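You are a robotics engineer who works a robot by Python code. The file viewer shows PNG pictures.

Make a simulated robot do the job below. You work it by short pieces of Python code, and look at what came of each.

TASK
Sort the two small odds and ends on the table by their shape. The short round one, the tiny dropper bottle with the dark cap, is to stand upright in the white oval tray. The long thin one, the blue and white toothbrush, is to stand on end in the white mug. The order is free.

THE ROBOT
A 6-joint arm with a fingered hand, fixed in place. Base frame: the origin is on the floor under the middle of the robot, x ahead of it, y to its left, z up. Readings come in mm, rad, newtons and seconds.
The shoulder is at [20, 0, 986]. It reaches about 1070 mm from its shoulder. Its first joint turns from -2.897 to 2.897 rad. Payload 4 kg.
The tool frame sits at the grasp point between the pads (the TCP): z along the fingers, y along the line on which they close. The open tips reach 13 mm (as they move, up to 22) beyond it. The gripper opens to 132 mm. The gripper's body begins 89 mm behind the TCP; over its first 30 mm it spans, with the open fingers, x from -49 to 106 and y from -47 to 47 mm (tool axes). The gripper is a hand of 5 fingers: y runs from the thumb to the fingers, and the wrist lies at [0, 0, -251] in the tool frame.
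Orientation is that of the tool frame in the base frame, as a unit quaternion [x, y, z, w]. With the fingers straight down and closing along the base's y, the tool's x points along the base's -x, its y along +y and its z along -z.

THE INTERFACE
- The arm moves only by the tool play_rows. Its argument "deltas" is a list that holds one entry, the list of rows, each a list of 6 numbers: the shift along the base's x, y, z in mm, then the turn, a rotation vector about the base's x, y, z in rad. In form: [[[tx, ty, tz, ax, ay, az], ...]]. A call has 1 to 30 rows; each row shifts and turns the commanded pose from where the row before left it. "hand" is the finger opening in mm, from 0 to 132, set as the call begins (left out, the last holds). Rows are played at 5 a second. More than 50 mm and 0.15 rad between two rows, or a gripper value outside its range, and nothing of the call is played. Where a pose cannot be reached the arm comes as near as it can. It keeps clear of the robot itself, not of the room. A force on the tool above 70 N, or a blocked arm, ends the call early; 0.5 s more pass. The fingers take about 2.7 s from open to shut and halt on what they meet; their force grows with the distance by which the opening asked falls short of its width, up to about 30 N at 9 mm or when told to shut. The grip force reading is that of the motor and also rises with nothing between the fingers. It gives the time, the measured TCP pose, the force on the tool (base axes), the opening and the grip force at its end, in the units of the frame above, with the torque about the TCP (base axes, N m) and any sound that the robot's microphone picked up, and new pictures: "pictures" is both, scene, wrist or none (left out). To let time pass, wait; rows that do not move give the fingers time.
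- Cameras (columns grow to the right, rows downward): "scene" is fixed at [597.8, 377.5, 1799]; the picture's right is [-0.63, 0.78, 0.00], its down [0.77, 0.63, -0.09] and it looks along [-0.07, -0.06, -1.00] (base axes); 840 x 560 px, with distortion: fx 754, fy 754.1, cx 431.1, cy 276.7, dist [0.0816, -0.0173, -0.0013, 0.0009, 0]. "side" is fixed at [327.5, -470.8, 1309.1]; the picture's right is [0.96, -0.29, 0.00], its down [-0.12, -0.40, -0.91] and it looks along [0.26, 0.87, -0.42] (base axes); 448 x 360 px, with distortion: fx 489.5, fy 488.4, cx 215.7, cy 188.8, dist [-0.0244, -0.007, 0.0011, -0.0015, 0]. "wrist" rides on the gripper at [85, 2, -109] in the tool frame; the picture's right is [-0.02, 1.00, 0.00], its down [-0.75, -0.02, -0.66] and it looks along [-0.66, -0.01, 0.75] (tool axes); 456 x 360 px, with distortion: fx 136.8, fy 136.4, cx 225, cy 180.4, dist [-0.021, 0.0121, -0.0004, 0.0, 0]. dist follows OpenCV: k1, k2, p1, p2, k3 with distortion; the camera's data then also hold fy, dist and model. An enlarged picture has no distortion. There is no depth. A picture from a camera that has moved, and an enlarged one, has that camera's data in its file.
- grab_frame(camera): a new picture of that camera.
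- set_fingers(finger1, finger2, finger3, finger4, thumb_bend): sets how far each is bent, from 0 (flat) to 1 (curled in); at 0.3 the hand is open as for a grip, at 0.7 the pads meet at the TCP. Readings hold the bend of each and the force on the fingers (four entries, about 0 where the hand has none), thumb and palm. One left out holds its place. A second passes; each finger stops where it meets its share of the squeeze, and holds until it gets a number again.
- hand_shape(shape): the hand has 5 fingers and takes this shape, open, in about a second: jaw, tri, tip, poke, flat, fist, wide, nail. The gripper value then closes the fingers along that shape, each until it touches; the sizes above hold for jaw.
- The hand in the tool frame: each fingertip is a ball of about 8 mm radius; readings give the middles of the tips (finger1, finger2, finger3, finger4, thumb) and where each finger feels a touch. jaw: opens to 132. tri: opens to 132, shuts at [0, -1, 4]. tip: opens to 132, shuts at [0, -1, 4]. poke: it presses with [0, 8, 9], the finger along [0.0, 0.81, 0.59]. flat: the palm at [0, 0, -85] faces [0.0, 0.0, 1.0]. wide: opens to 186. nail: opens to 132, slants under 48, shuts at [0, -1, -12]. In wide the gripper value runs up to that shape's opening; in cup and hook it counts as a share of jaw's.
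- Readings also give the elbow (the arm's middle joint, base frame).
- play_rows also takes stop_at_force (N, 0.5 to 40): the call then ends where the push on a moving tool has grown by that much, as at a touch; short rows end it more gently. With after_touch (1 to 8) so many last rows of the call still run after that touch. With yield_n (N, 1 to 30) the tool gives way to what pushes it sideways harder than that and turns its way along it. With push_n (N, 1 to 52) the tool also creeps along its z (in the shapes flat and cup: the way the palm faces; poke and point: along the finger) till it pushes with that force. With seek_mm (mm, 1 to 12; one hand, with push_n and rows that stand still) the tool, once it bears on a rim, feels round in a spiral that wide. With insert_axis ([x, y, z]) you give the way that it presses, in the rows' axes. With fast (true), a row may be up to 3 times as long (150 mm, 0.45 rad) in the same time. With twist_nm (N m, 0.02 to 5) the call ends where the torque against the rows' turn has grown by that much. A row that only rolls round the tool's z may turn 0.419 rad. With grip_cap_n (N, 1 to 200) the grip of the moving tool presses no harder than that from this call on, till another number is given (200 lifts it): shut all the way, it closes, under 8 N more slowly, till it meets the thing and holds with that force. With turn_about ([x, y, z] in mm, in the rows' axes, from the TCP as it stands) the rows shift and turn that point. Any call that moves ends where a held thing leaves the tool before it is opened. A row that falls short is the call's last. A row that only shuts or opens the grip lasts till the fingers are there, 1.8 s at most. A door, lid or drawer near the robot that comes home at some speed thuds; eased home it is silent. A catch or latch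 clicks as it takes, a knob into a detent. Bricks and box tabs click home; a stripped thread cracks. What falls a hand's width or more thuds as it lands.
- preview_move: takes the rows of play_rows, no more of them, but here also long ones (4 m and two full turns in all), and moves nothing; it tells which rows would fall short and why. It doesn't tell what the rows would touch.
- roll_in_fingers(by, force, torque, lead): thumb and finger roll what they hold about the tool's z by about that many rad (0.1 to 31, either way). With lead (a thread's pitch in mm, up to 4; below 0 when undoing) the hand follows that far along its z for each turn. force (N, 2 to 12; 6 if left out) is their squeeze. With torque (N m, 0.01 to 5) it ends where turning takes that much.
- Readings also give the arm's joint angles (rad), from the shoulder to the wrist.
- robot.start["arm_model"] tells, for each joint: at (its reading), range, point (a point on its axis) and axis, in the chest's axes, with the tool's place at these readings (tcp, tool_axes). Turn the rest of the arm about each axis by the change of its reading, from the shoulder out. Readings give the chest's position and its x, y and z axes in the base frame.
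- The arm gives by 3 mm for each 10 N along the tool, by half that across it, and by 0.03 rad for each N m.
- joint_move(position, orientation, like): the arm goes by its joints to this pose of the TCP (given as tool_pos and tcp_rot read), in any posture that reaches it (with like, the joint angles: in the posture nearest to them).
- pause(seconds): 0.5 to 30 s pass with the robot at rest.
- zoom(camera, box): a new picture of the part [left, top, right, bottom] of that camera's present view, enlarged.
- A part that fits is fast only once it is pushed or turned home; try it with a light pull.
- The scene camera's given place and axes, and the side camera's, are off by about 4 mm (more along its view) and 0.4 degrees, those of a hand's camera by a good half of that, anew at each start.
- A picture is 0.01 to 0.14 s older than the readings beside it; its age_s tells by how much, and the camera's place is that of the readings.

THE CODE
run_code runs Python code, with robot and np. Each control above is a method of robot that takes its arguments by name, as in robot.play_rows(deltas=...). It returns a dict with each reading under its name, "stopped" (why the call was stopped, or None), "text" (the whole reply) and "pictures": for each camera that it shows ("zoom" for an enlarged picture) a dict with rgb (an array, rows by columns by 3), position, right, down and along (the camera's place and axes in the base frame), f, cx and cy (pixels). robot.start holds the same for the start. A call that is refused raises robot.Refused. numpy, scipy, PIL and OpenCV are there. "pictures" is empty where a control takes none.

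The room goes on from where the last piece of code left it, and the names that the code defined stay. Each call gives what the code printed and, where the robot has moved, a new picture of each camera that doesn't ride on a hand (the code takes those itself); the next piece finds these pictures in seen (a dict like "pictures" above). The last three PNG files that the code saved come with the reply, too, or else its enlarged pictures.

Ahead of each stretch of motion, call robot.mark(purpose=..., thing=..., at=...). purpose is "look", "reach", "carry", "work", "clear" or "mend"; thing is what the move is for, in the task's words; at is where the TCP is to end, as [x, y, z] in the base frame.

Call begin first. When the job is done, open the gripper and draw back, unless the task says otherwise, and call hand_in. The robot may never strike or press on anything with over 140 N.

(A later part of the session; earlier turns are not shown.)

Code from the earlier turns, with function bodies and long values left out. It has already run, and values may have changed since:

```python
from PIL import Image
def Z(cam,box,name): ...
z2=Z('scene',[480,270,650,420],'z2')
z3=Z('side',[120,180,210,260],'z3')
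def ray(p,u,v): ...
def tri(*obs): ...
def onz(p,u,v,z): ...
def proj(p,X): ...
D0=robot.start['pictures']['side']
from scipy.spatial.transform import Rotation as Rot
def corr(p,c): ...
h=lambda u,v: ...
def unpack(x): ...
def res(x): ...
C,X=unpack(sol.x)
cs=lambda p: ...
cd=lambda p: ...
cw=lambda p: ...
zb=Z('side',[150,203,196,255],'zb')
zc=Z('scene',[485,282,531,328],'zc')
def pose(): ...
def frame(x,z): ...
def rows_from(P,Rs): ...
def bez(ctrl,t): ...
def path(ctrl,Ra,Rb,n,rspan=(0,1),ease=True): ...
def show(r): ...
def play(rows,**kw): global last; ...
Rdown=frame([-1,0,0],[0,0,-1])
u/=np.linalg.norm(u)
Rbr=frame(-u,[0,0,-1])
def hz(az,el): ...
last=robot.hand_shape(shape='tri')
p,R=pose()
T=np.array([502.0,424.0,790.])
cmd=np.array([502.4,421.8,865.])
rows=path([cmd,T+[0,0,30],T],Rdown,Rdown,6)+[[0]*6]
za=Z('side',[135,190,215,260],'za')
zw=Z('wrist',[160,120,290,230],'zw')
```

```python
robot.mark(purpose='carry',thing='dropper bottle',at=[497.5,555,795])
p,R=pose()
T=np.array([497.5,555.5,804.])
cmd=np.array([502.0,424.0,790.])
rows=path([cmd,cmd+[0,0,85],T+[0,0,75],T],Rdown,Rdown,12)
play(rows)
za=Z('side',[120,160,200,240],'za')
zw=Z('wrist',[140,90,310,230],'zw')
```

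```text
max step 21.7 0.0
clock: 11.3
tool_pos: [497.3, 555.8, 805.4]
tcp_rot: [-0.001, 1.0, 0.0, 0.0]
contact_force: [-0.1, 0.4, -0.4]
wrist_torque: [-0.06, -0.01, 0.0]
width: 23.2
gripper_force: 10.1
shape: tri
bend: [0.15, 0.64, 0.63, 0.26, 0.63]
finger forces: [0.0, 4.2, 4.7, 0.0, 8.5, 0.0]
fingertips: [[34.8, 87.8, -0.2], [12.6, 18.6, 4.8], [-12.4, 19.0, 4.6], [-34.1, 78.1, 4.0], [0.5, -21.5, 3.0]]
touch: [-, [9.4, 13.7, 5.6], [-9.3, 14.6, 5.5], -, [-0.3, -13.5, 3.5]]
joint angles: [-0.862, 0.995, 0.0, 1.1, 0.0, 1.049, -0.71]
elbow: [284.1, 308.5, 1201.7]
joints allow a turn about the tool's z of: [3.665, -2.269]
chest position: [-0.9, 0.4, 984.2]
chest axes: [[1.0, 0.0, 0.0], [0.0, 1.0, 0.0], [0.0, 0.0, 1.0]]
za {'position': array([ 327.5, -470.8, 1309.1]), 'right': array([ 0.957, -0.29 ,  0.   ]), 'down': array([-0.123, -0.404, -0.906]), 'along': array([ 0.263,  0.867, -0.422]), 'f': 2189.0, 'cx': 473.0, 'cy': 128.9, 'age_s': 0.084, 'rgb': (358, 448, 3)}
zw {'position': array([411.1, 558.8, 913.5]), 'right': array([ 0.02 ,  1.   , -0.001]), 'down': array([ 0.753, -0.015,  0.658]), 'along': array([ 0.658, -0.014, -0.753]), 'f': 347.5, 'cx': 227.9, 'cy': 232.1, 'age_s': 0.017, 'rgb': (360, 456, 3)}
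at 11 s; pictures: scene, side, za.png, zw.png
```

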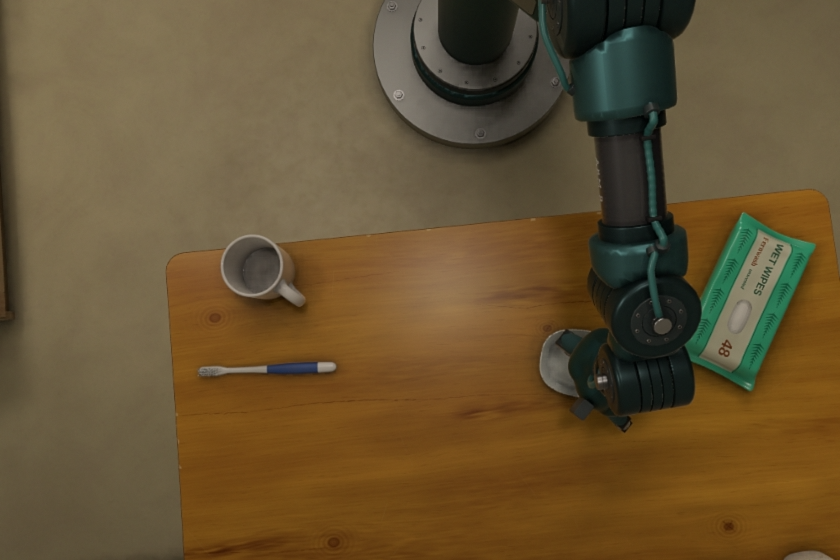

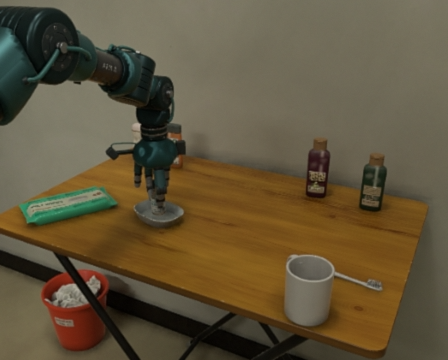

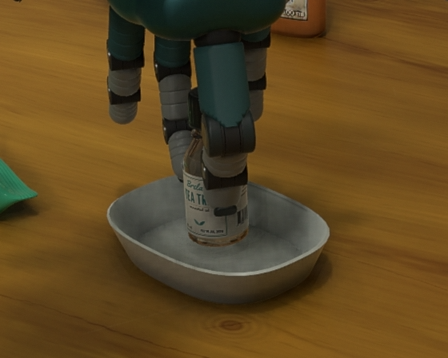

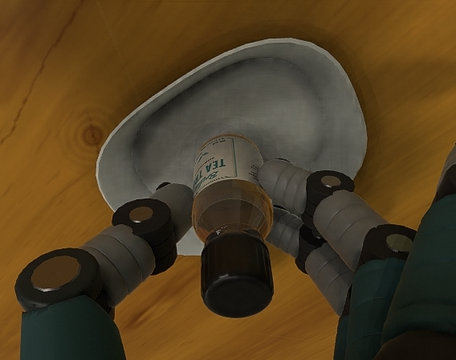

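```python
play([[0,0,-3,0,0,0]]*2+[[0,0,-1.5,0,0,0]]*7,stop_at_force=2)
za=Z('side',[120,160,200,240],'za')
```

```text
clock: 13.3
tool_pos: [498.0, 555.5, 793.1]
tcp_rot: [-0.001, 1.0, 0.0, 0.0]
contact_force: [-1.0, 0.5, 0.6]
wrist_torque: [0.03, 0.01, 0.05]
width: 23.1
gripper_force: 10.4
shape: tri
bend: [0.15, 0.64, 0.63, 0.26, 0.63]
finger forces: [0.0, 4.5, 4.8, 0.0, 9.2, 0.0]
fingertips: [[34.8, 87.8, -0.2], [12.6, 18.6, 4.8], [-12.4, 19.0, 4.6], [-34.1, 78.1, 4.0], [0.5, -21.5, 3.0]]
touch: [-, [9.2, 13.9, 4.8], [-9.2, 14.4, 5.4], -, [-1.2, -14.4, 2.3]]
joint angles: [-0.859, 1.007, 0.0, 1.105, -0.002, 1.03, -0.71]
elbow: [284.9, 307.2, 1194.7]
joints allow a turn about the tool's z of: [3.665, -2.269]
chest position: [-0.9, 0.4, 984.2]
chest axes: [[1.0, 0.0, 0.0], [0.0, 1.0, 0.0], [0.0, 0.0, 1.0]]
stopped in row 8: the force on the tool changed by as much as was asked; the commanded pose now lies on the row's line, as far along as the tool got
za {'position': array([ 327.5, -470.8, 1309.1]), 'right': array([ 0.957, -0.29 ,  0.   ]), 'down': array([-0.123, -0.404, -0.906]), 'along': array([ 0.263,  0.867, -0.422]), 'f': 2189.0, 'cx': 473.0, 'cy': 128.9, 'age_s': 0.123, 'rgb': (358, 448, 3)}
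at 13 s; pictures: scene, side, za.png
```

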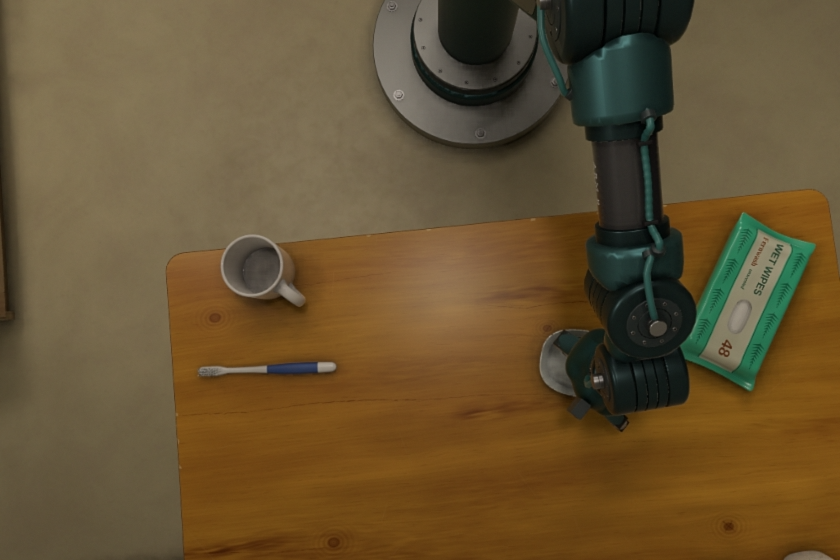

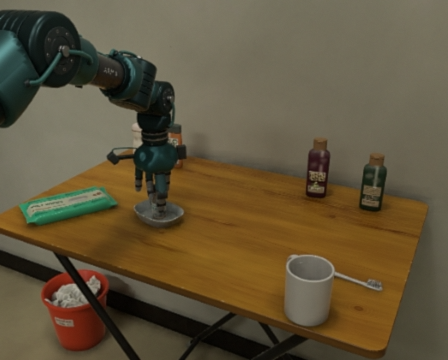

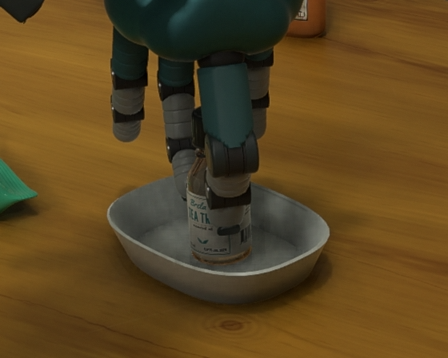

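```python
robot.mark(purpose='clear',thing='dropper bottle',at=[505,548,885])
play([[0]*6],hand=60)
p,R=pose()
rows=path([p,p+[0,0,60],p+[0,0,80],[505,548,885]],Rdown,Rdown,6)
play(rows)
za=Z('side',[120,160,200,240],'za')
```

```text
clock: 15.5
tool_pos: [498.0, 555.5, 792.8]
tcp_rot: [-0.001, 1.0, 0.0, 0.0]
contact_force: [0.0, -0.5, -0.2]
mean force: [-0.05, 0.01, 0.62]
wrist_torque: [0.01, 0.02, 0.02]
width: 58.6
gripper_force: 0.1
shape: tri
bend: [0.04, 0.52, 0.52, 0.02, 0.53]
finger forces: [0.1, 0.1, 0.1, 0.0, 0.0, 0.1]
fingertips: [[34.8, 97.8, -7.7], [12.9, 37.4, 4.8], [-12.3, 39.1, 5.7], [-35.2, 102.1, -11.7], [0.6, -40.7, 2.9]]
joint angles: [-0.86, 1.007, 0.0, 1.105, 0.0, 1.03, -0.71]
elbow: [284.9, 307.2, 1194.7]
joints allow a turn about the tool's z of: [3.665, -2.269]
chest position: [-0.9, 0.4, 984.2]
chest axes: [[1.0, 0.0, 0.0], [0.0, 1.0, 0.0], [0.0, 0.0, 1.0]]
max step 24.5 0.0
clock: 17.2
tool_pos: [506.8, 548.3, 885.2]
tcp_rot: [-0.001, 1.0, 0.0, 0.0]
contact_force: [-0.7, 0.1, -0.8]
wrist_torque: [-0.01, -0.01, -0.01]
width: 58.6
gripper_force: 0.0
shape: tri
bend: [0.05, 0.52, 0.52, 0.01, 0.53]
finger forces: [0.1, 0.1, 0.0, 0.0, 0.0, 0.1]
fingertips: [[34.8, 97.8, -7.7], [12.9, 37.4, 4.8], [-12.3, 39.1, 5.7], [-35.2, 102.9, -11.9], [0.6, -40.7, 2.9]]
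joint angles: [-0.845, 0.916, 0.0, 1.028, -0.002, 1.197, -0.724]
elbow: [277.2, 285.6, 1230.2]
joints allow a turn about the tool's z of: [3.665, -2.269]
chest position: [-0.9, 0.4, 984.2]
chest axes: [[1.0, 0.0, 0.0], [0.0, 1.0, 0.0], [0.0, 0.0, 1.0]]
za {'position': array([ 327.5, -470.8, 1309.1]), 'right': array([ 0.957, -0.29 ,  0.   ]), 'down': array([-0.123, -0.404, -0.906]), 'along': array([ 0.263,  0.867, -0.422]), 'f': 2189.0, 'cx': 473.0, 'cy': 128.9, 'age_s': 0.106, 'rgb': (358, 448, 3)}
at 17 s; pictures: scene, side, za.png
```

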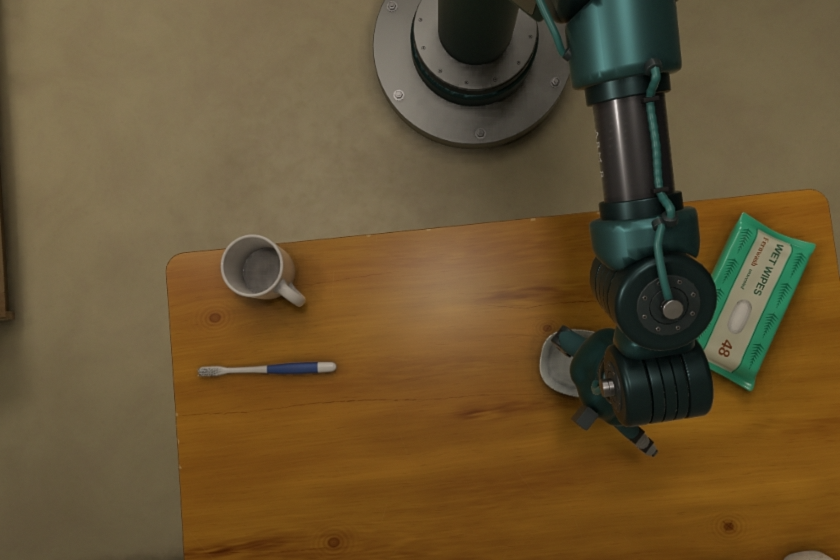

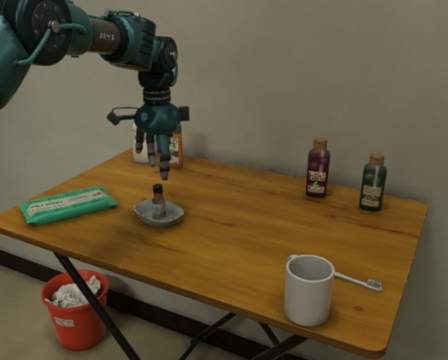

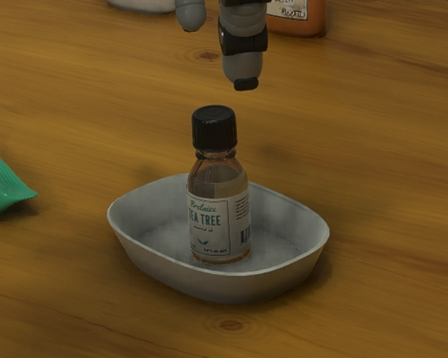

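```python
print('back bottles',onz(cd(D0),317,193,752),onz(cd(D0),371,206,752))
BUTT=np.array([715.1,294.0,757.])
G=BUTT+101*u; print(G)
robot.mark(purpose='reach',thing='toothbrush',at=[float(G[0]),float(G[1]),752])
last=robot.hand_shape(shape='nail');print(last['text'])
cmd=np.array([505,548,885.])
H=np.array([G[0],G[1],790.])
rows=path([cmd,[620,440,905],[H[0],H[1]+10,900],H],Rdown,Rbr,16,rspan=(0,0.85))+[[0]*6]
play(rows,hand=24)
w1=robot.grab_frame(camera='wrist')['pictures']['wrist']
Image.fromarray(w1['rgb']).resize((912,720),Image.LANCZOS).save('w1.png')
za=Z('side',[290,200,400,305],'za')
zw=Z('wrist',[160,90,290,230],'zw')
```

```text
back bottles [923.4 569.2 752. ] [1017.   460.2  752. ]
[781.134 217.577 757.   ]
clock: 18.1
tool_pos: [506.6, 548.7, 885.0]
tcp_rot: [-0.001, 1.0, 0.0, 0.0]
contact_force: [0.4, 0.2, 0.2]
wrist_torque: [-0.01, 0.0, -0.01]
width: 131.0
gripper_force: 0.1
shape: nail
bend: [0.05, 0.31, 0.31, 0.01, 0.32]
finger forces: [0.0, 0.1, 0.0, 0.0, 0.0, 0.1]
fingertips: [[35.4, 97.1, -8.3], [12.0, 73.0, 4.9], [-12.1, 72.4, 6.1], [-35.2, 102.9, -11.9], [-0.9, -73.4, 3.9]]
joint angles: [-0.846, 0.918, 0.0, 1.028, 0.0, 1.197, -0.724]
elbow: [275.9, 291.0, 1229.6]
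chest position: [-0.9, 0.4, 984.2]
chest axes: [[1.0, 0.0, 0.0], [0.0, 1.0, 0.0], [0.0, 0.0, 1.0]]
max step 45.2 0.083
clock: 21.7
tool_pos: [780.4, 217.2, 789.3]
tcp_rot: [0.416, 0.909, 0.0, -0.003]
contact_force: [0.0, 1.0, 0.0]
wrist_torque: [0.03, -0.01, 0.03]
width: 24.3
gripper_force: 0.1
shape: nail
bend: [0.02, 0.68, 0.68, 0.0, 0.51]
finger forces: [0.0, 0.0, 0.0, 0.0, 0.0, 0.0]
fingertips: [[35.3, 100.5, -10.3], [12.0, 19.7, -9.7], [-11.9, 19.8, -10.9], [-35.2, 102.8, -12.1], [-0.3, -23.0, -13.1]]
joint angles: [-0.279, 1.215, 0.0, 0.653, -0.003, 1.279, -0.429]
elbow: [442.1, 121.2, 1105.3]
joints allow a turn about the tool's z of: [3.316, -2.443]
chest position: [-0.9, 0.4, 984.2]
chest axes: [[1.0, 0.0, 0.0], [0.0, 1.0, 0.0], [0.0, 0.0, 1.0]]
za {'position': array([ 327.5, -470.8, 1309.1]), 'right': array([ 0.957, -0.29 ,  0.   ]), 'down': array([-0.123, -0.404, -0.906]), 'along': array([ 0.263,  0.867, -0.422]), 'f': 1657.8, 'cx': -216.3, 'cy': -37.9, 'age_s': 0.091, 'rgb': (358, 448, 3)}
zw {'position': array([727.6, 283.5, 898.5]), 'right': array([ 0.77 ,  0.638, -0.005]), 'down': array([ 0.484, -0.58 ,  0.655]), 'along': array([ 0.415, -0.507, -0.756]), 'f': 347.7, 'cx': 227.9, 'cy': 232.2, 'age_s': 0.024, 'rgb': (360, 456, 3)}
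at 22 s; pictures: scene, side, w1.png, za.png, zw.png
```

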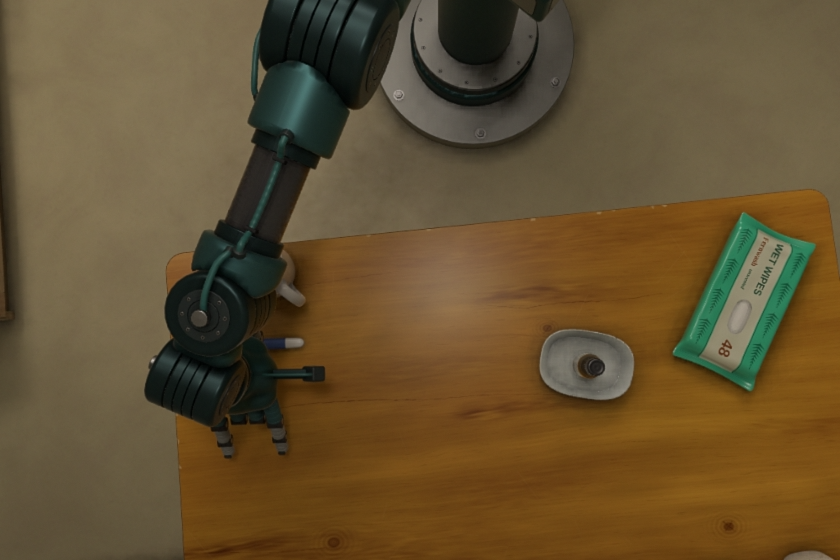

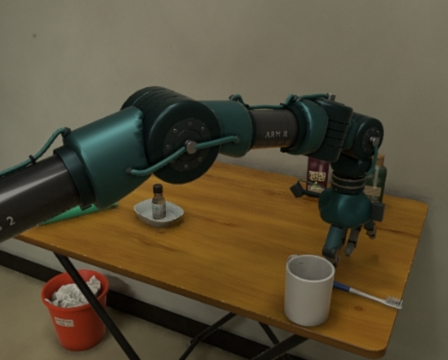

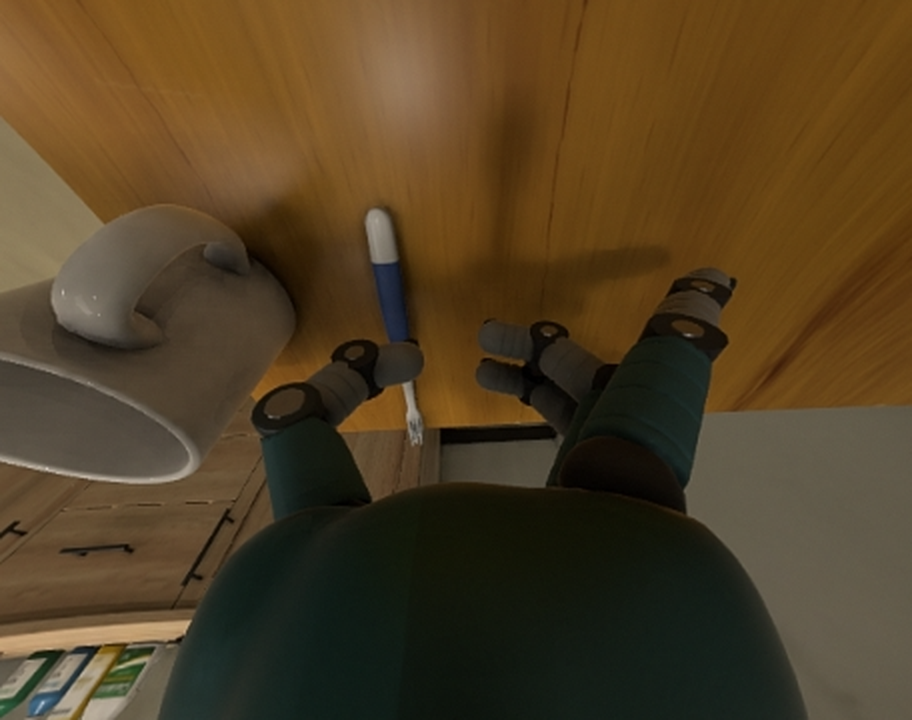

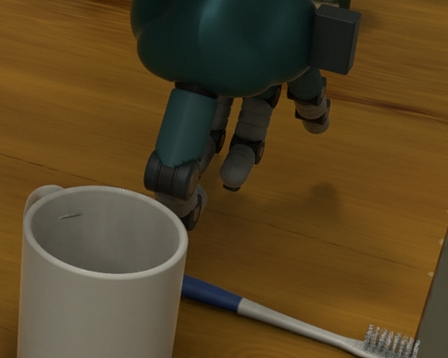

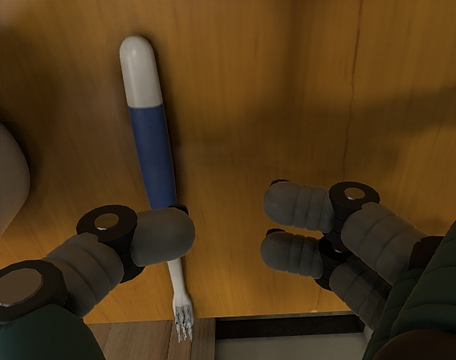

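```python
zs=Z('scene',[235,270,335,370],'zs')
za=Z('side',[325,265,415,325],'za')
zw=Z('wrist',[165,95,255,230],'zw')
print(robot.grab_frame(camera='scene')['text'])
```

```text
zs {'position': array([ 597.8,  377.5, 1799. ]), 'right': array([-0.628,  0.778,  0.   ]), 'down': array([ 0.775,  0.626, -0.09 ]), 'along': array([-0.07 , -0.057, -0.996]), 'f': 4262.6, 'cx': 1242.7, 'cy': 37.5, 'age_s': 0.099, 'rgb': (564, 840, 3)}
za {'position': array([ 327.5, -470.8, 1309.1]), 'right': array([ 0.957, -0.29 ,  0.   ]), 'down': array([-0.123, -0.404, -0.906]), 'along': array([ 0.263,  0.867, -0.422]), 'f': 2401.6, 'cx': -537.9, 'cy': -345.4, 'age_s': 0.091, 'rgb': (358, 448, 3)}
zw {'position': array([727.6, 283.5, 898.5]), 'right': array([ 0.77 ,  0.638, -0.005]), 'down': array([ 0.484, -0.58 ,  0.655]), 'along': array([ 0.415, -0.507, -0.756]), 'f': 360.9, 'cx': 267.8, 'cy': 227.5, 'age_s': 0.024, 'rgb': (360, 456, 3)}
taken
at 22 s; pictures: zs.png, za.png, zw.png
```

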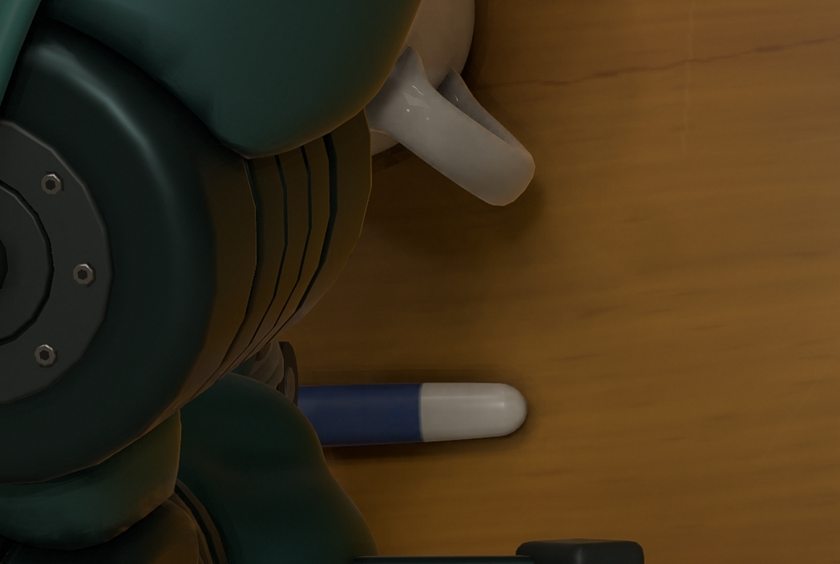

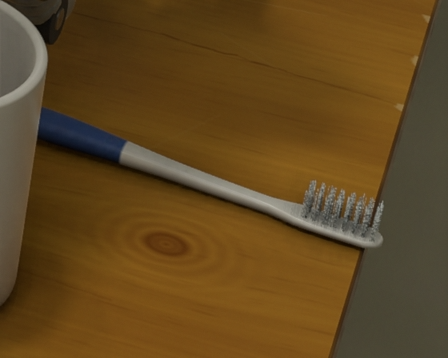

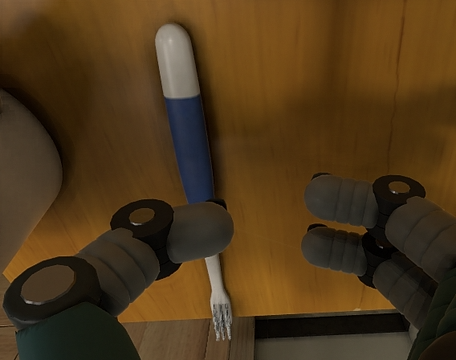

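```python
print('butt',tri((cs(zs),527,408),(cw(zw),171,24)), onz(cs(zs),527,408,758),onz(cw(zw),171,24,759))
print('bb',tri((cs(zs),422,412),(cw(zw),182,97)), onz(cs(zs),422,412,758),onz(cw(zw),182,97,763))
print('bris',tri((cd(za),343,197),(cw(zw),222.5,323)))
print('bf side',onz(cd(za),123,153,757),'head tip',onz(cd(za),382,240,755))
print('neck wrist',onz(cw(zw),213,265,757),onz(cw(zw),217,288,756), 'blue',onz(cw(zw),198,190,758))
print('knot1',onz(cd(za),166,243,752.2),X['knot1'])
print('handle',onz(cs(zs),520,190,825))
p,R=pose()
for t in last['fingertips']:
    T=p+R.apply(t);print(T.round(1),proj(cw(zw),T).round(0))
```

```text
butt (array([718.4, 236.9, 748.3]), [0.0, 0.0]) [717.3 238.2 758. ] [719.1 240.2 759. ]
bb (array([735.3, 218. , 753.1]), [0.3, 0.3]) [734.3 218.9 758. ] [735.  222.4 763. ]
bris (array([833.6, 110.4, 763.2]), [1.4, 1.4])
bf side [778.7 165.1 757. ] head tip [841.6  95.  755. ]
neck wrist [799.6 147.  757. ] [813.5 130.6 756. ] blue [764.4 186.4 758. ]
knot1 [769.3 119.3 752.2] [769.342 118.969 752.2  ]
handle [672.6 213.9 825. ]
[833.4 309.6 799.5] [601. 132.]
[787.5 239.1 799. ] [321. 198.]
[803.2 221.1 800.1] [316. 250.]
[881.3 257.7 801. ] [511. 289.]
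[763.3 201.9 802.5] [200. 232.]
at 22 s; pictures: none, as the robot has not moved
```

```python
def tool_pt(p_,uu,vv,xt):
    o,d=ray(p_,uu,vv);p,R=pose();o=R.inv().apply(o-p);d=R.inv().apply(d)
    return (o+d*(xt-o[0])/d[0]).round(1)
print('thumb joints in tool',tool_pt(w1,142,202,14),tool_pt(w1,126,204,14),tool_pt(w1,177,176,12),tool_pt(w1,136,255,14))
BUTT=np.array([717.5,238.4,757.]);yv=Rbr.apply([0,1,0])
G=BUTT+112*u+0.7*yv;print(G)
robot.mark(purpose='reach',thing='toothbrush',at=[float(G[0]),float(G[1]),751])
cmd=H.copy()
H2=np.array([G[0],G[1],772.])
rows=path([cmd,cmd+45*u,H2+[0,0,16],H2],Rbr,Rbr,7)+[[0]*6]
play(rows)
za=Z('side',[300,225,415,325],'za')
zw=Z('wrist',[175,95,275,230],'zw')
w1=robot.grab_frame(camera='wrist')['pictures']['wrist']
Image.fromarray(w1['rgb']).resize((912,720),Image.LANCZOS).save('w1.png')
```

```text
thumb joints in tool [ 14.  -55.3 -48.7] [ 14.  -65.6 -50.3] [ 12.  -39.7 -18.5] [ 14.  -42.6 -82.8]
[791.255 154.111 757.   ]
max step 15.5 0.0
clock: 23.5
tool_pos: [792.7, 155.2, 772.6]
tcp_rot: [0.416, 0.909, -0.001, -0.002]
contact_force: [0.3, 0.2, 0.1]
wrist_torque: [0.02, -0.01, 0.01]
width: 24.3
gripper_force: 0.0
shape: nail
bend: [0.02, 0.68, 0.68, 0.0, 0.51]
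finger forces: [0.0, 0.0, 0.0, 0.0, 0.0, 0.0]
fingertips: [[35.3, 100.5, -10.3], [12.0, 19.7, -9.7], [-11.9, 19.8, -10.9], [-35.2, 102.8, -12.1], [-0.3, -23.0, -13.1]]
joint angles: [-0.197, 1.206, 0.0, 0.721, -0.002, 1.22, -0.513]
elbow: [451.1, 84.9, 1109.0]
joints allow a turn about the tool's z of: [3.491, -2.443]
chest position: [-0.9, 0.4, 984.2]
chest axes: [[1.0, 0.0, 0.0], [0.0, 1.0, 0.0], [0.0, 0.0, 1.0]]
za {'position': array([ 327.5, -470.8, 1309.1]), 'right': array([ 0.957, -0.29 ,  0.   ]), 'down': array([-0.123, -0.404, -0.906]), 'along': array([ 0.263,  0.867, -0.422]), 'f': 1736.6, 'cx': -282.3, 'cy': -129.0, 'age_s': 0.085, 'rgb': (358, 448, 3)}
zw {'position': array([736.5, 219.8, 882.4]), 'right': array([ 0.77 ,  0.638, -0.003]), 'down': array([ 0.484, -0.58 ,  0.656]), 'along': array([ 0.417, -0.506, -0.755]), 'f': 360.9, 'cx': 227.9, 'cy': 227.5, 'age_s': 0.018, 'rgb': (360, 456, 3)}
at 23 s; pictures: scene, side, za.png, zw.png, w1.png
```

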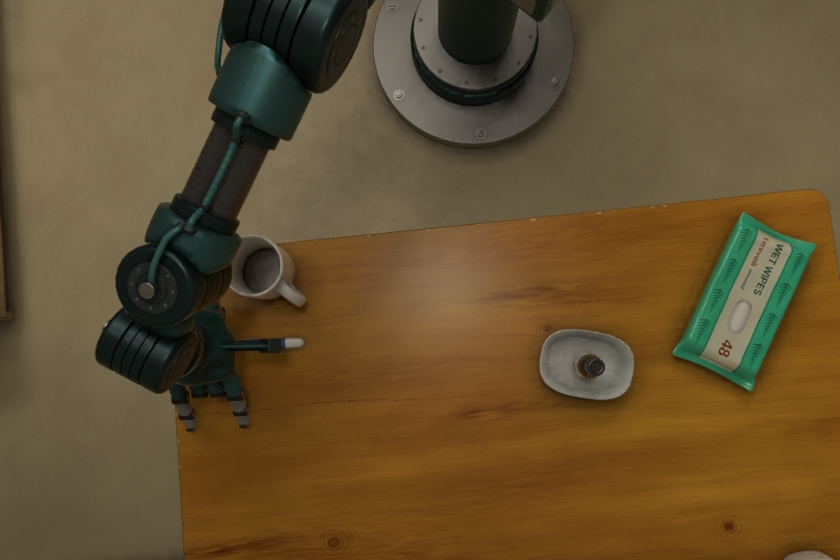

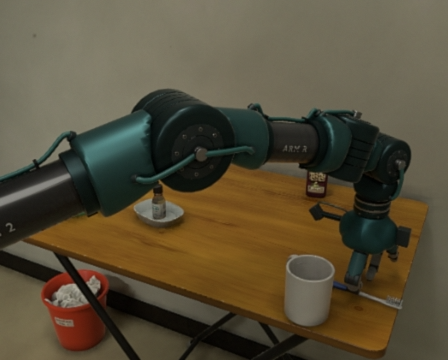

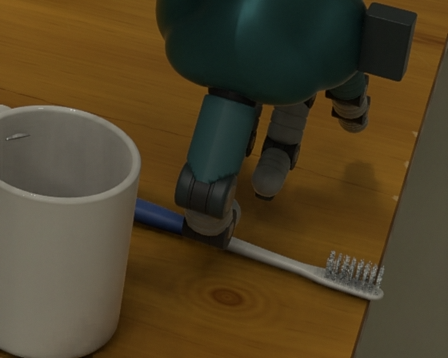

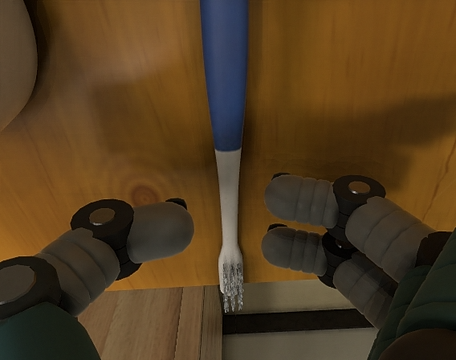

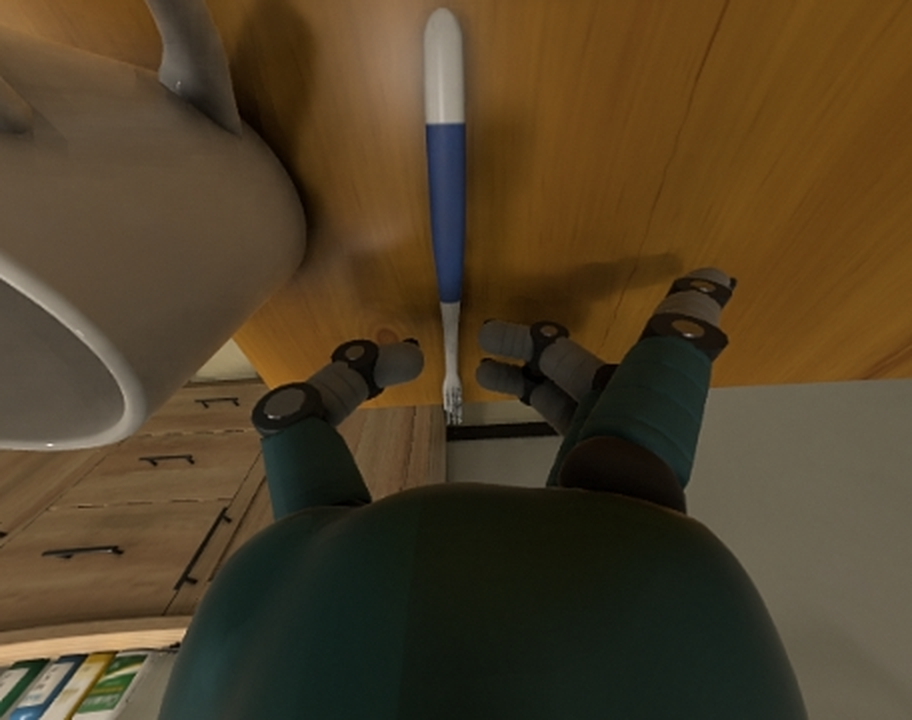

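```python
play([[0,0,-5,0,0,0]]*3+[[0,0,-2,0,0,0]]*6,stop_at_force=3)
za=Z('side',[320,245,415,325],'za')
zw=Z('wrist',[175,115,275,215],'zw')
```

```text
clock: 26.1
tool_pos: [791.8, 153.5, 746.9]
tcp_rot: [0.416, 0.909, 0.001, -0.002]
contact_force: [0.4, 0.0, 0.6]
wrist_torque: [0.05, -0.03, -0.01]
width: 24.4
gripper_force: 0.1
shape: nail
bend: [0.02, 0.68, 0.68, 0.0, 0.51]
finger forces: [0.3, 0.7, 0.0, 0.0, 0.1, 0.1]
fingertips: [[35.3, 100.5, -10.3], [11.7, 20.3, -11.6], [-11.9, 19.8, -10.9], [-35.2, 102.8, -12.1], [-0.3, -23.0, -13.1]]
touch: [-, [10.4, 16.1, -3.8], -, -, -]
joint angles: [-0.195, 1.232, 0.0, 0.731, -0.003, 1.182, -0.513]
elbow: [453.6, 85.8, 1095.9]
joints allow a turn about the tool's z of: [3.491, -2.443]
chest position: [-0.9, 0.4, 984.2]
chest axes: [[1.0, 0.0, 0.0], [0.0, 1.0, 0.0], [0.0, 0.0, 1.0]]
stopped in row 9: the force on the tool changed by as much as was asked; the commanded pose now lies on the row's line, as far along as the tool got
za {'position': array([ 327.5, -470.8, 1309.1]), 'right': array([ 0.957, -0.29 ,  0.   ]), 'down': array([-0.123, -0.404, -0.906]), 'along': array([ 0.263,  0.867, -0.422]), 'f': 2168.1, 'cx': -452.6, 'cy': -250.1, 'age_s': 0.126, 'rgb': (358, 448, 3)}
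zw {'position': array([738.4, 219.7, 856.5]), 'right': array([ 0.77 ,  0.638, -0.001]), 'down': array([ 0.482, -0.58 ,  0.656]), 'along': array([ 0.418, -0.506, -0.754]), 'f': 488.0, 'cx': 227.9, 'cy': 235.2, 'age_s': 0.026, 'rgb': (360, 456, 3)}
at 26 s; pictures: scene, side, za.png, zw.png
```

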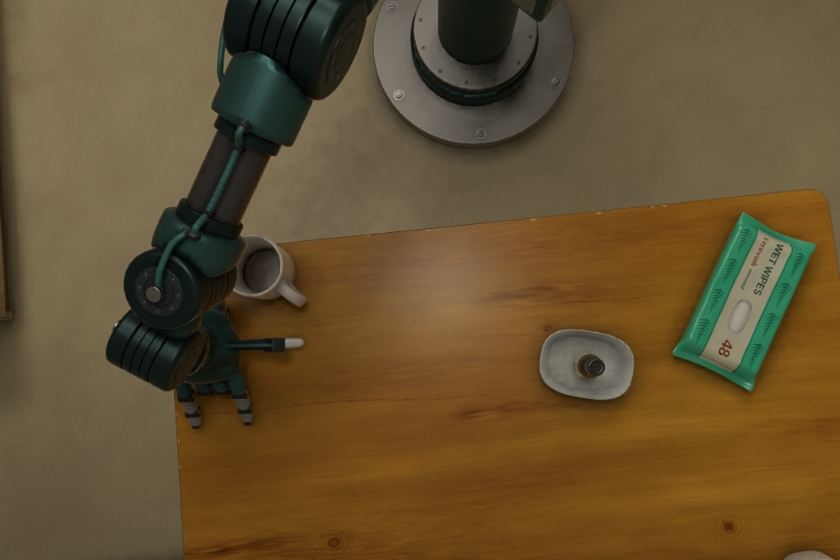

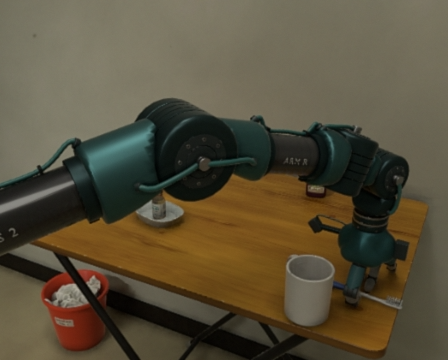

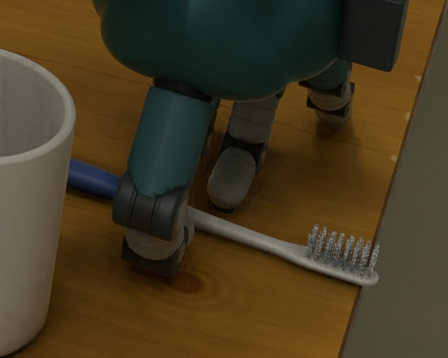

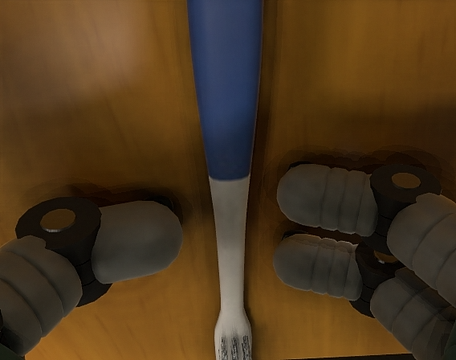

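```python
play([[0]*6],hand=0,grip_cap_n=6,push_n=3)
za=Z('side',[320,245,415,325],'za')
zw=Z('wrist',[175,115,275,215],'zw')
```

```text
clock: 28.0
tool_pos: [794.3, 154.4, 748.3]
tcp_rot: [0.417, 0.909, 0.004, 0.001]
contact_force: [1.2, 2.3, 5.6]
wrist_torque: [0.24, -0.35, 0.04]
width: 3.7
gripper_force: 5.1
shape: nail
bend: [0.06, 0.74, 0.75, 0.06, 0.9]
finger forces: [1.9, 2.1, 1.2, 2.5, 3.7, 0.0]
fingertips: [[34.3, 97.9, -7.7], [12.4, 8.8, -11.5], [-11.8, 6.9, -11.6], [-34.7, 96.8, -8.0], [0.1, -13.9, -13.1]]
touch: [[35.3, 98.4, -1.5], [12.9, 2.2, -8.8], [-11.0, 0.9, -8.1], [-35.1, 97.4, 0.0], [2.7, -7.5, -6.6]]
joint angles: [-0.194, 1.227, 0.0, 0.744, -0.012, 1.166, -0.506]
elbow: [452.6, 85.9, 1100.9]
joints allow a turn about the tool's z of: [3.491, -2.443]
chest position: [-1.0, 0.4, 984.2]
chest axes: [[1.0, 0.0, 0.0001], [0.0, 1.0, 0.0], [-0.0001, 0.0, 1.0]]
za {'position': array([ 327.5, -470.8, 1309.1]), 'right': array([ 0.957, -0.29 ,  0.   ]), 'down': array([-0.123, -0.404, -0.906]), 'along': array([ 0.263,  0.867, -0.422]), 'f': 2168.1, 'cx': -452.6, 'cy': -250.1, 'age_s': 0.085, 'rgb': (358, 448, 3)}
zw {'position': array([736.7, 219.1, 856.3]), 'right': array([0.769, 0.639, 0.008]), 'down': array([ 0.478, -0.583,  0.657]), 'along': array([ 0.424, -0.502, -0.754]), 'f': 488.0, 'cx': 227.9, 'cy': 235.2, 'age_s': 0.017, 'rgb': (360, 456, 3)}
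at 28 s; pictures: scene, side, za.png, zw.png
```

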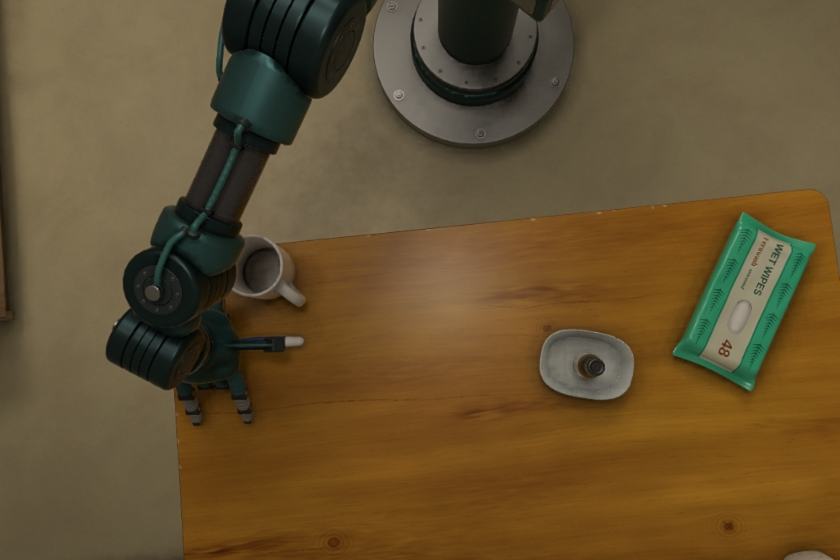

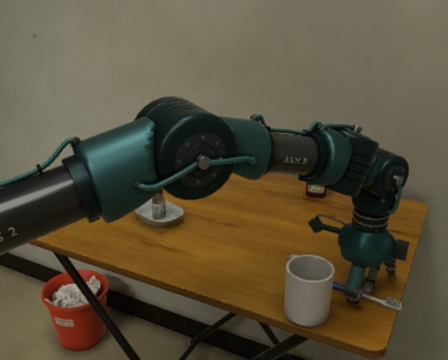

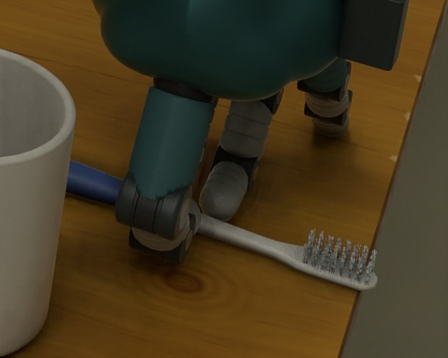

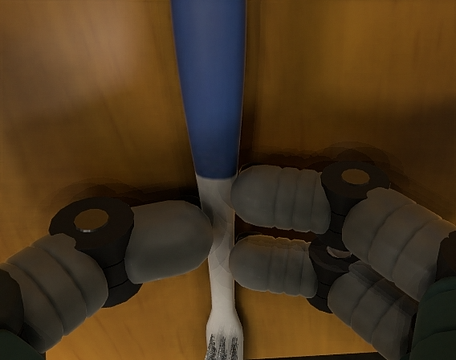

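```python
robot.mark(purpose='carry',thing='toothbrush',at=[690,148,868])
play([[0,0,5,0,0,0]]+[[0,0,8,0,0,0]]*4)
za=Z('side',[320,225,415,325],'za')
zw=Z('wrist',[165,15,285,235],'zw')
```

```text
clock: 29.5
tool_pos: [790.8, 153.6, 783.1]
tcp_rot: [0.416, 0.909, 0.001, -0.001]
contact_force: [-0.1, 0.1, -0.4]
wrist_torque: [-0.02, -0.01, 0.0]
width: 2.6
gripper_force: 6.6
shape: nail
bend: [0.26, 0.75, 0.75, 0.18, 0.9]
finger forces: [0.1, 2.5, 2.2, 0.1, 5.1, 0.0]
fingertips: [[35.1, 78.3, 3.1], [12.4, 8.8, -11.5], [-11.8, 6.9, -11.6], [-34.7, 84.5, 1.9], [0.1, -13.9, -13.1]]
touch: [-, [12.5, 1.7, -9.0], [-10.0, 1.8, -6.0], -, [2.6, -6.9, -5.9]]
joint angles: [-0.197, 1.185, 0.0, 0.737, -0.005, 1.218, -0.511]
elbow: [445.5, 86.1, 1119.2]
joints allow a turn about the tool's z of: [3.491, -2.443]
chest position: [-0.9, 0.4, 984.2]
chest axes: [[1.0, 0.0, 0.0], [0.0, 1.0, 0.0], [0.0, 0.0, 1.0]]
za {'position': array([ 327.5, -470.8, 1309.1]), 'right': array([ 0.957, -0.29 ,  0.   ]), 'down': array([-0.123, -0.404, -0.906]), 'along': array([ 0.263,  0.867, -0.422]), 'f': 1736.6, 'cx': -317.9, 'cy': -129.0, 'age_s': 0.124, 'rgb': (358, 448, 3)}
zw {'position': array([735.9, 219.8, 890.8]), 'right': array([0.77 , 0.638, 0.001]), 'down': array([ 0.48 , -0.58 ,  0.658]), 'along': array([ 0.42 , -0.506, -0.753]), 'f': 222.1, 'cx': 227.9, 'cy': 270.0, 'age_s': 0.024, 'rgb': (360, 456, 3)}
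at 30 s; pictures: scene, side, za.png, zw.png
```

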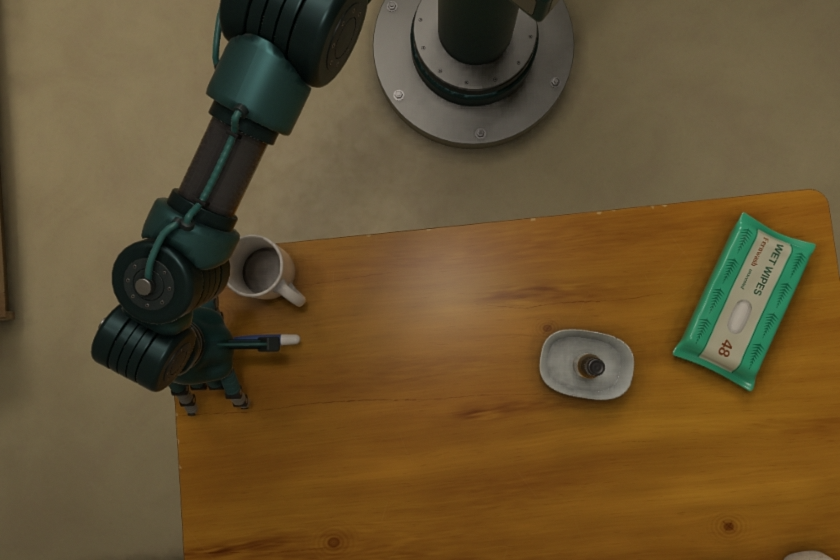

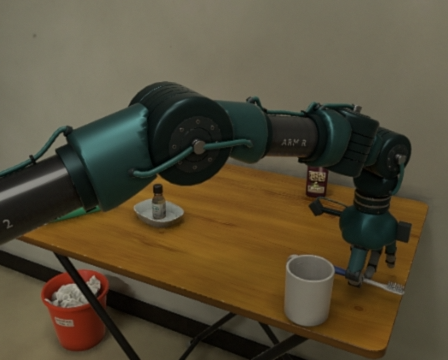

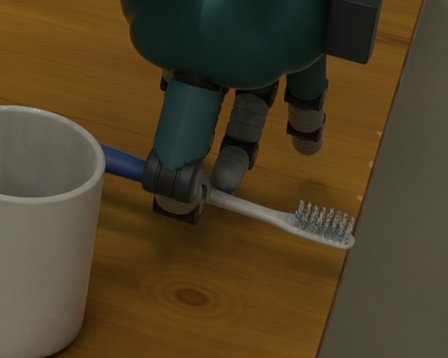

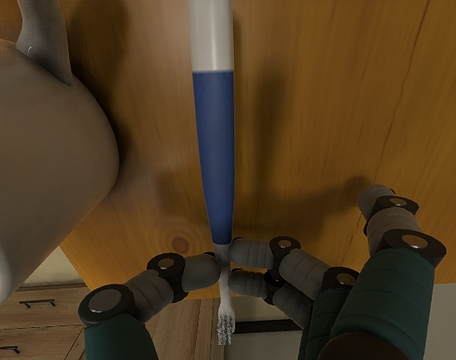

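```python
p,R=pose()
tl=lambda Xw:R.inv().apply(np.array(Xw)-p).round(1)
b=tri((cd(za),325,213),(cw(zw),226,331));print('bristle top',b,tl(b[0]))
for z in (788,790,792):print(z,'head tip side',tl(onz(cd(za),354,242,z)))
zs=Z('scene',[245,315,315,365],'zs')
zw2=Z('wrist',[185,0,255,60],'zw2')
for zt in(-12,-9,-6,-3):
    o,d=ray(cw(zw),213,71);o=tl(o);d=R.inv().apply(d);a=(o+d*(zt-o[2])/d[2])
    o,d=ray(cw(zw),221.5,244);o=tl(o);d=R.inv().apply(d);b=(o+d*(zt-o[2])/d[2])
    print(zt,a.round(1),b.round(1),np.linalg.norm(a-b).round(1))
```

```text
bristle top (array([828.9, 107.6, 796.2]), [1.8, 1.8]) [-59.7  -1.2 -13.3]
788 head tip side [-76.3  -2.8  -5.1]
790 head tip side [-76.7  -5.7  -7.1]
792 head tip side [-77.   -8.6  -9.1]
zs {'position': array([ 597.8,  377.5, 1799. ]), 'right': array([-0.628,  0.778,  0.   ]), 'down': array([ 0.775,  0.626, -0.09 ]), 'along': array([-0.07 , -0.057, -0.996]), 'f': 8518.3, 'cx': 2121.0, 'cy': -431.6, 'age_s': 0.065, 'rgb': (564, 840, 3)}
zw2 {'position': array([735.9, 219.8, 890.8]), 'right': array([0.77 , 0.638, 0.001]), 'down': array([ 0.48 , -0.58 ,  0.658]), 'along': array([ 0.42 , -0.506, -0.753]), 'f': 835.4, 'cx': 258.9, 'cy': 1102.7, 'age_s': 0.024, 'rgb': (360, 456, 3)}
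-12 [ 88.  -3. -12.] [ 20.7  -2.7 -12. ] 67.3
-9 [88.1 -3.2 -9. ] [18.6 -2.8 -9. ] 69.4
-6 [88.1 -3.3 -6. ] [16.6 -3.  -6. ] 71.5
-3 [88.2 -3.5 -3. ] [14.5 -3.1 -3. ] 73.6
at 30 s; pictures: zs.png, zw2.png
```

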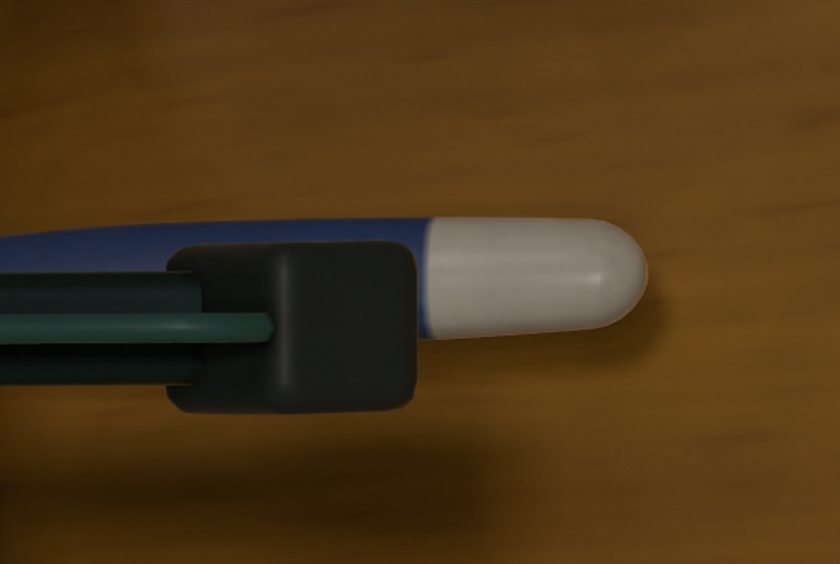

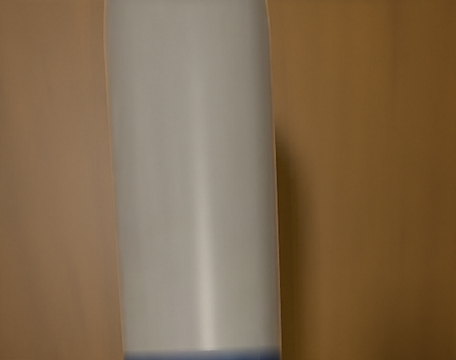

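```python
BT=np.array([113,-3.5,-6.]);HT=np.array([-76.5,-3,-6.])
M=np.array([675.,136.])
Rf=hz(50,15)
Tf=lambda zb:np.r_[M,zb]-Rf.apply(BT)
print(Tf(870),Tf(758))
p,R=pose()
ctrl=[p,p+[0,0,110],[745,160,1010],Tf(872)]
n=24
ts=np.linspace(0,1,n+1);s=0.4*ts+0.6*(3*ts**2-2*ts**3)
q=np.clip((ts-0.06)/0.94,0,1);q=0.5*q+0.5*(3*q**2-2*q**3)
rv=(Rf*Rbr.inv()).as_rotvec()
P=[bez(ctrl,t) for t in s];Rs=[Rot.from_rotvec(rv*k)*Rbr for k in q]
rowsC=rows_from(P,Rs);a=np.array(rowsC);print(np.linalg.norm(a[:,:3],axis=1).max(),np.linalg.norm(a[:,3:],axis=1).max())
body={'butt':(BT,7),'mid':([60,-3,-6],7),'thumbj':([0,-55,-49],18),'thumbt':([0,-30,-15],14),'palm':([30,-25,-105],25),'cam':([93,2,-112],20),'f1':([35,78,3],9),'f1m':([35,65,-35],11),'f2':([12,25,-14],10)}
def dmug(Xp):
    r=np.linalg.norm(Xp[:2]-M);d1=np.hypot(max(r-40,0),max(Xp[2]-845,0))
    hy=np.clip(Xp[1],176,210);d2=np.linalg.norm([Xp[0]-673,Xp[1]-hy,max(Xp[2]-830,0)])-7
    return min(d1,d2)
for k,(b,r) in body.items():
    print(k,[int(dmug(Pi+Ri.apply(b))-r) for Pi,Ri in zip(P,Rs)],'final',round(dmug(Tf(758)+Rf.apply(b))-r,1))
print([ (Pi+Ri.apply(BT)).round(0).tolist() for Pi,Ri in zip(P,Rs)][::2])
print(robot.preview_move(deltas=[rowsC+[[0,0,-40,0,0,0]]*3])['text'])
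```

```text
[694.843 165.094 977.597] [694.843 165.094 865.597]
15.614859445257991 0.1141311136618929
butt [35, 35, 32, 27, 21, 15, 8, 5, 8, 14, 19, 21, 25, 29, 33, 35, 36, 36, 35, 33, 31, 28, 25, 22, 20] final -7.0
mid [49, 49, 47, 44, 41, 37, 32, 28, 28, 31, 38, 46, 54, 61, 68, 73, 77, 79, 80, 80, 79, 77, 75, 73, 71] final -7.0
thumbj [18, 18, 18, 18, 22, 27, 35, 44, 54, 65, 76, 86, 96, 105, 113, 120, 125, 129, 132, 133, 134, 133, 132, 131, 129] final 17.7
thumbt [39, 39, 38, 38, 38, 37, 37, 41, 47, 55, 64, 74, 84, 94, 102, 110, 116, 121, 124, 126, 127, 127, 126, 125, 124] final 10.5
palm [34, 39, 43, 48, 54, 62, 71, 80, 90, 100, 109, 116, 123, 128, 131, 133, 134, 134, 132, 130, 126, 123, 119, 116, 112] final 16.7
cam [61, 66, 69, 70, 73, 77, 81, 87, 92, 98, 103, 107, 109, 111, 111, 110, 108, 105, 101, 96, 91, 86, 81, 77, 73] final 37.4
f1 [130, 130, 129, 126, 123, 119, 115, 111, 109, 108, 109, 111, 113, 115, 118, 120, 121, 122, 121, 119, 116, 113, 108, 104, 101] final 25.9
f1m [115, 115, 113, 110, 106, 103, 101, 100, 101, 104, 108, 113, 118, 123, 126, 129, 130, 130, 128, 125, 121, 116, 111, 106, 102] final 17.9
f2 [83, 83, 83, 81, 78, 75, 73, 73, 75, 79, 85, 92, 100, 107, 114, 119, 124, 126, 128, 128, 127, 125, 122, 119, 116] final 2.6
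[[714.0, 237.0, 789.0], [712.0, 235.0, 803.0], [704.0, 228.0, 817.0], [694.0, 218.0, 834.0], [683.0, 206.0, 850.0], [673.0, 193.0, 866.0], [666.0, 178.0, 877.0], [662.0, 165.0, 885.0], [661.0, 154.0, 888.0], [663.0, 146.0, 887.0], [667.0, 140.0, 883.0], [671.0, 137.0, 877.0], [675.0, 136.0, 872.0]]
every row is in reach
fingertips at the last pose, as now bent (base frame): [[632.0, 211.0, 825.0], [681.0, 160.0, 851.0], [686.0, 164.0, 874.0], [639.0, 228.0, 893.0], [698.0, 147.0, 863.0]]
at 30 s; pictures: scene, side
```

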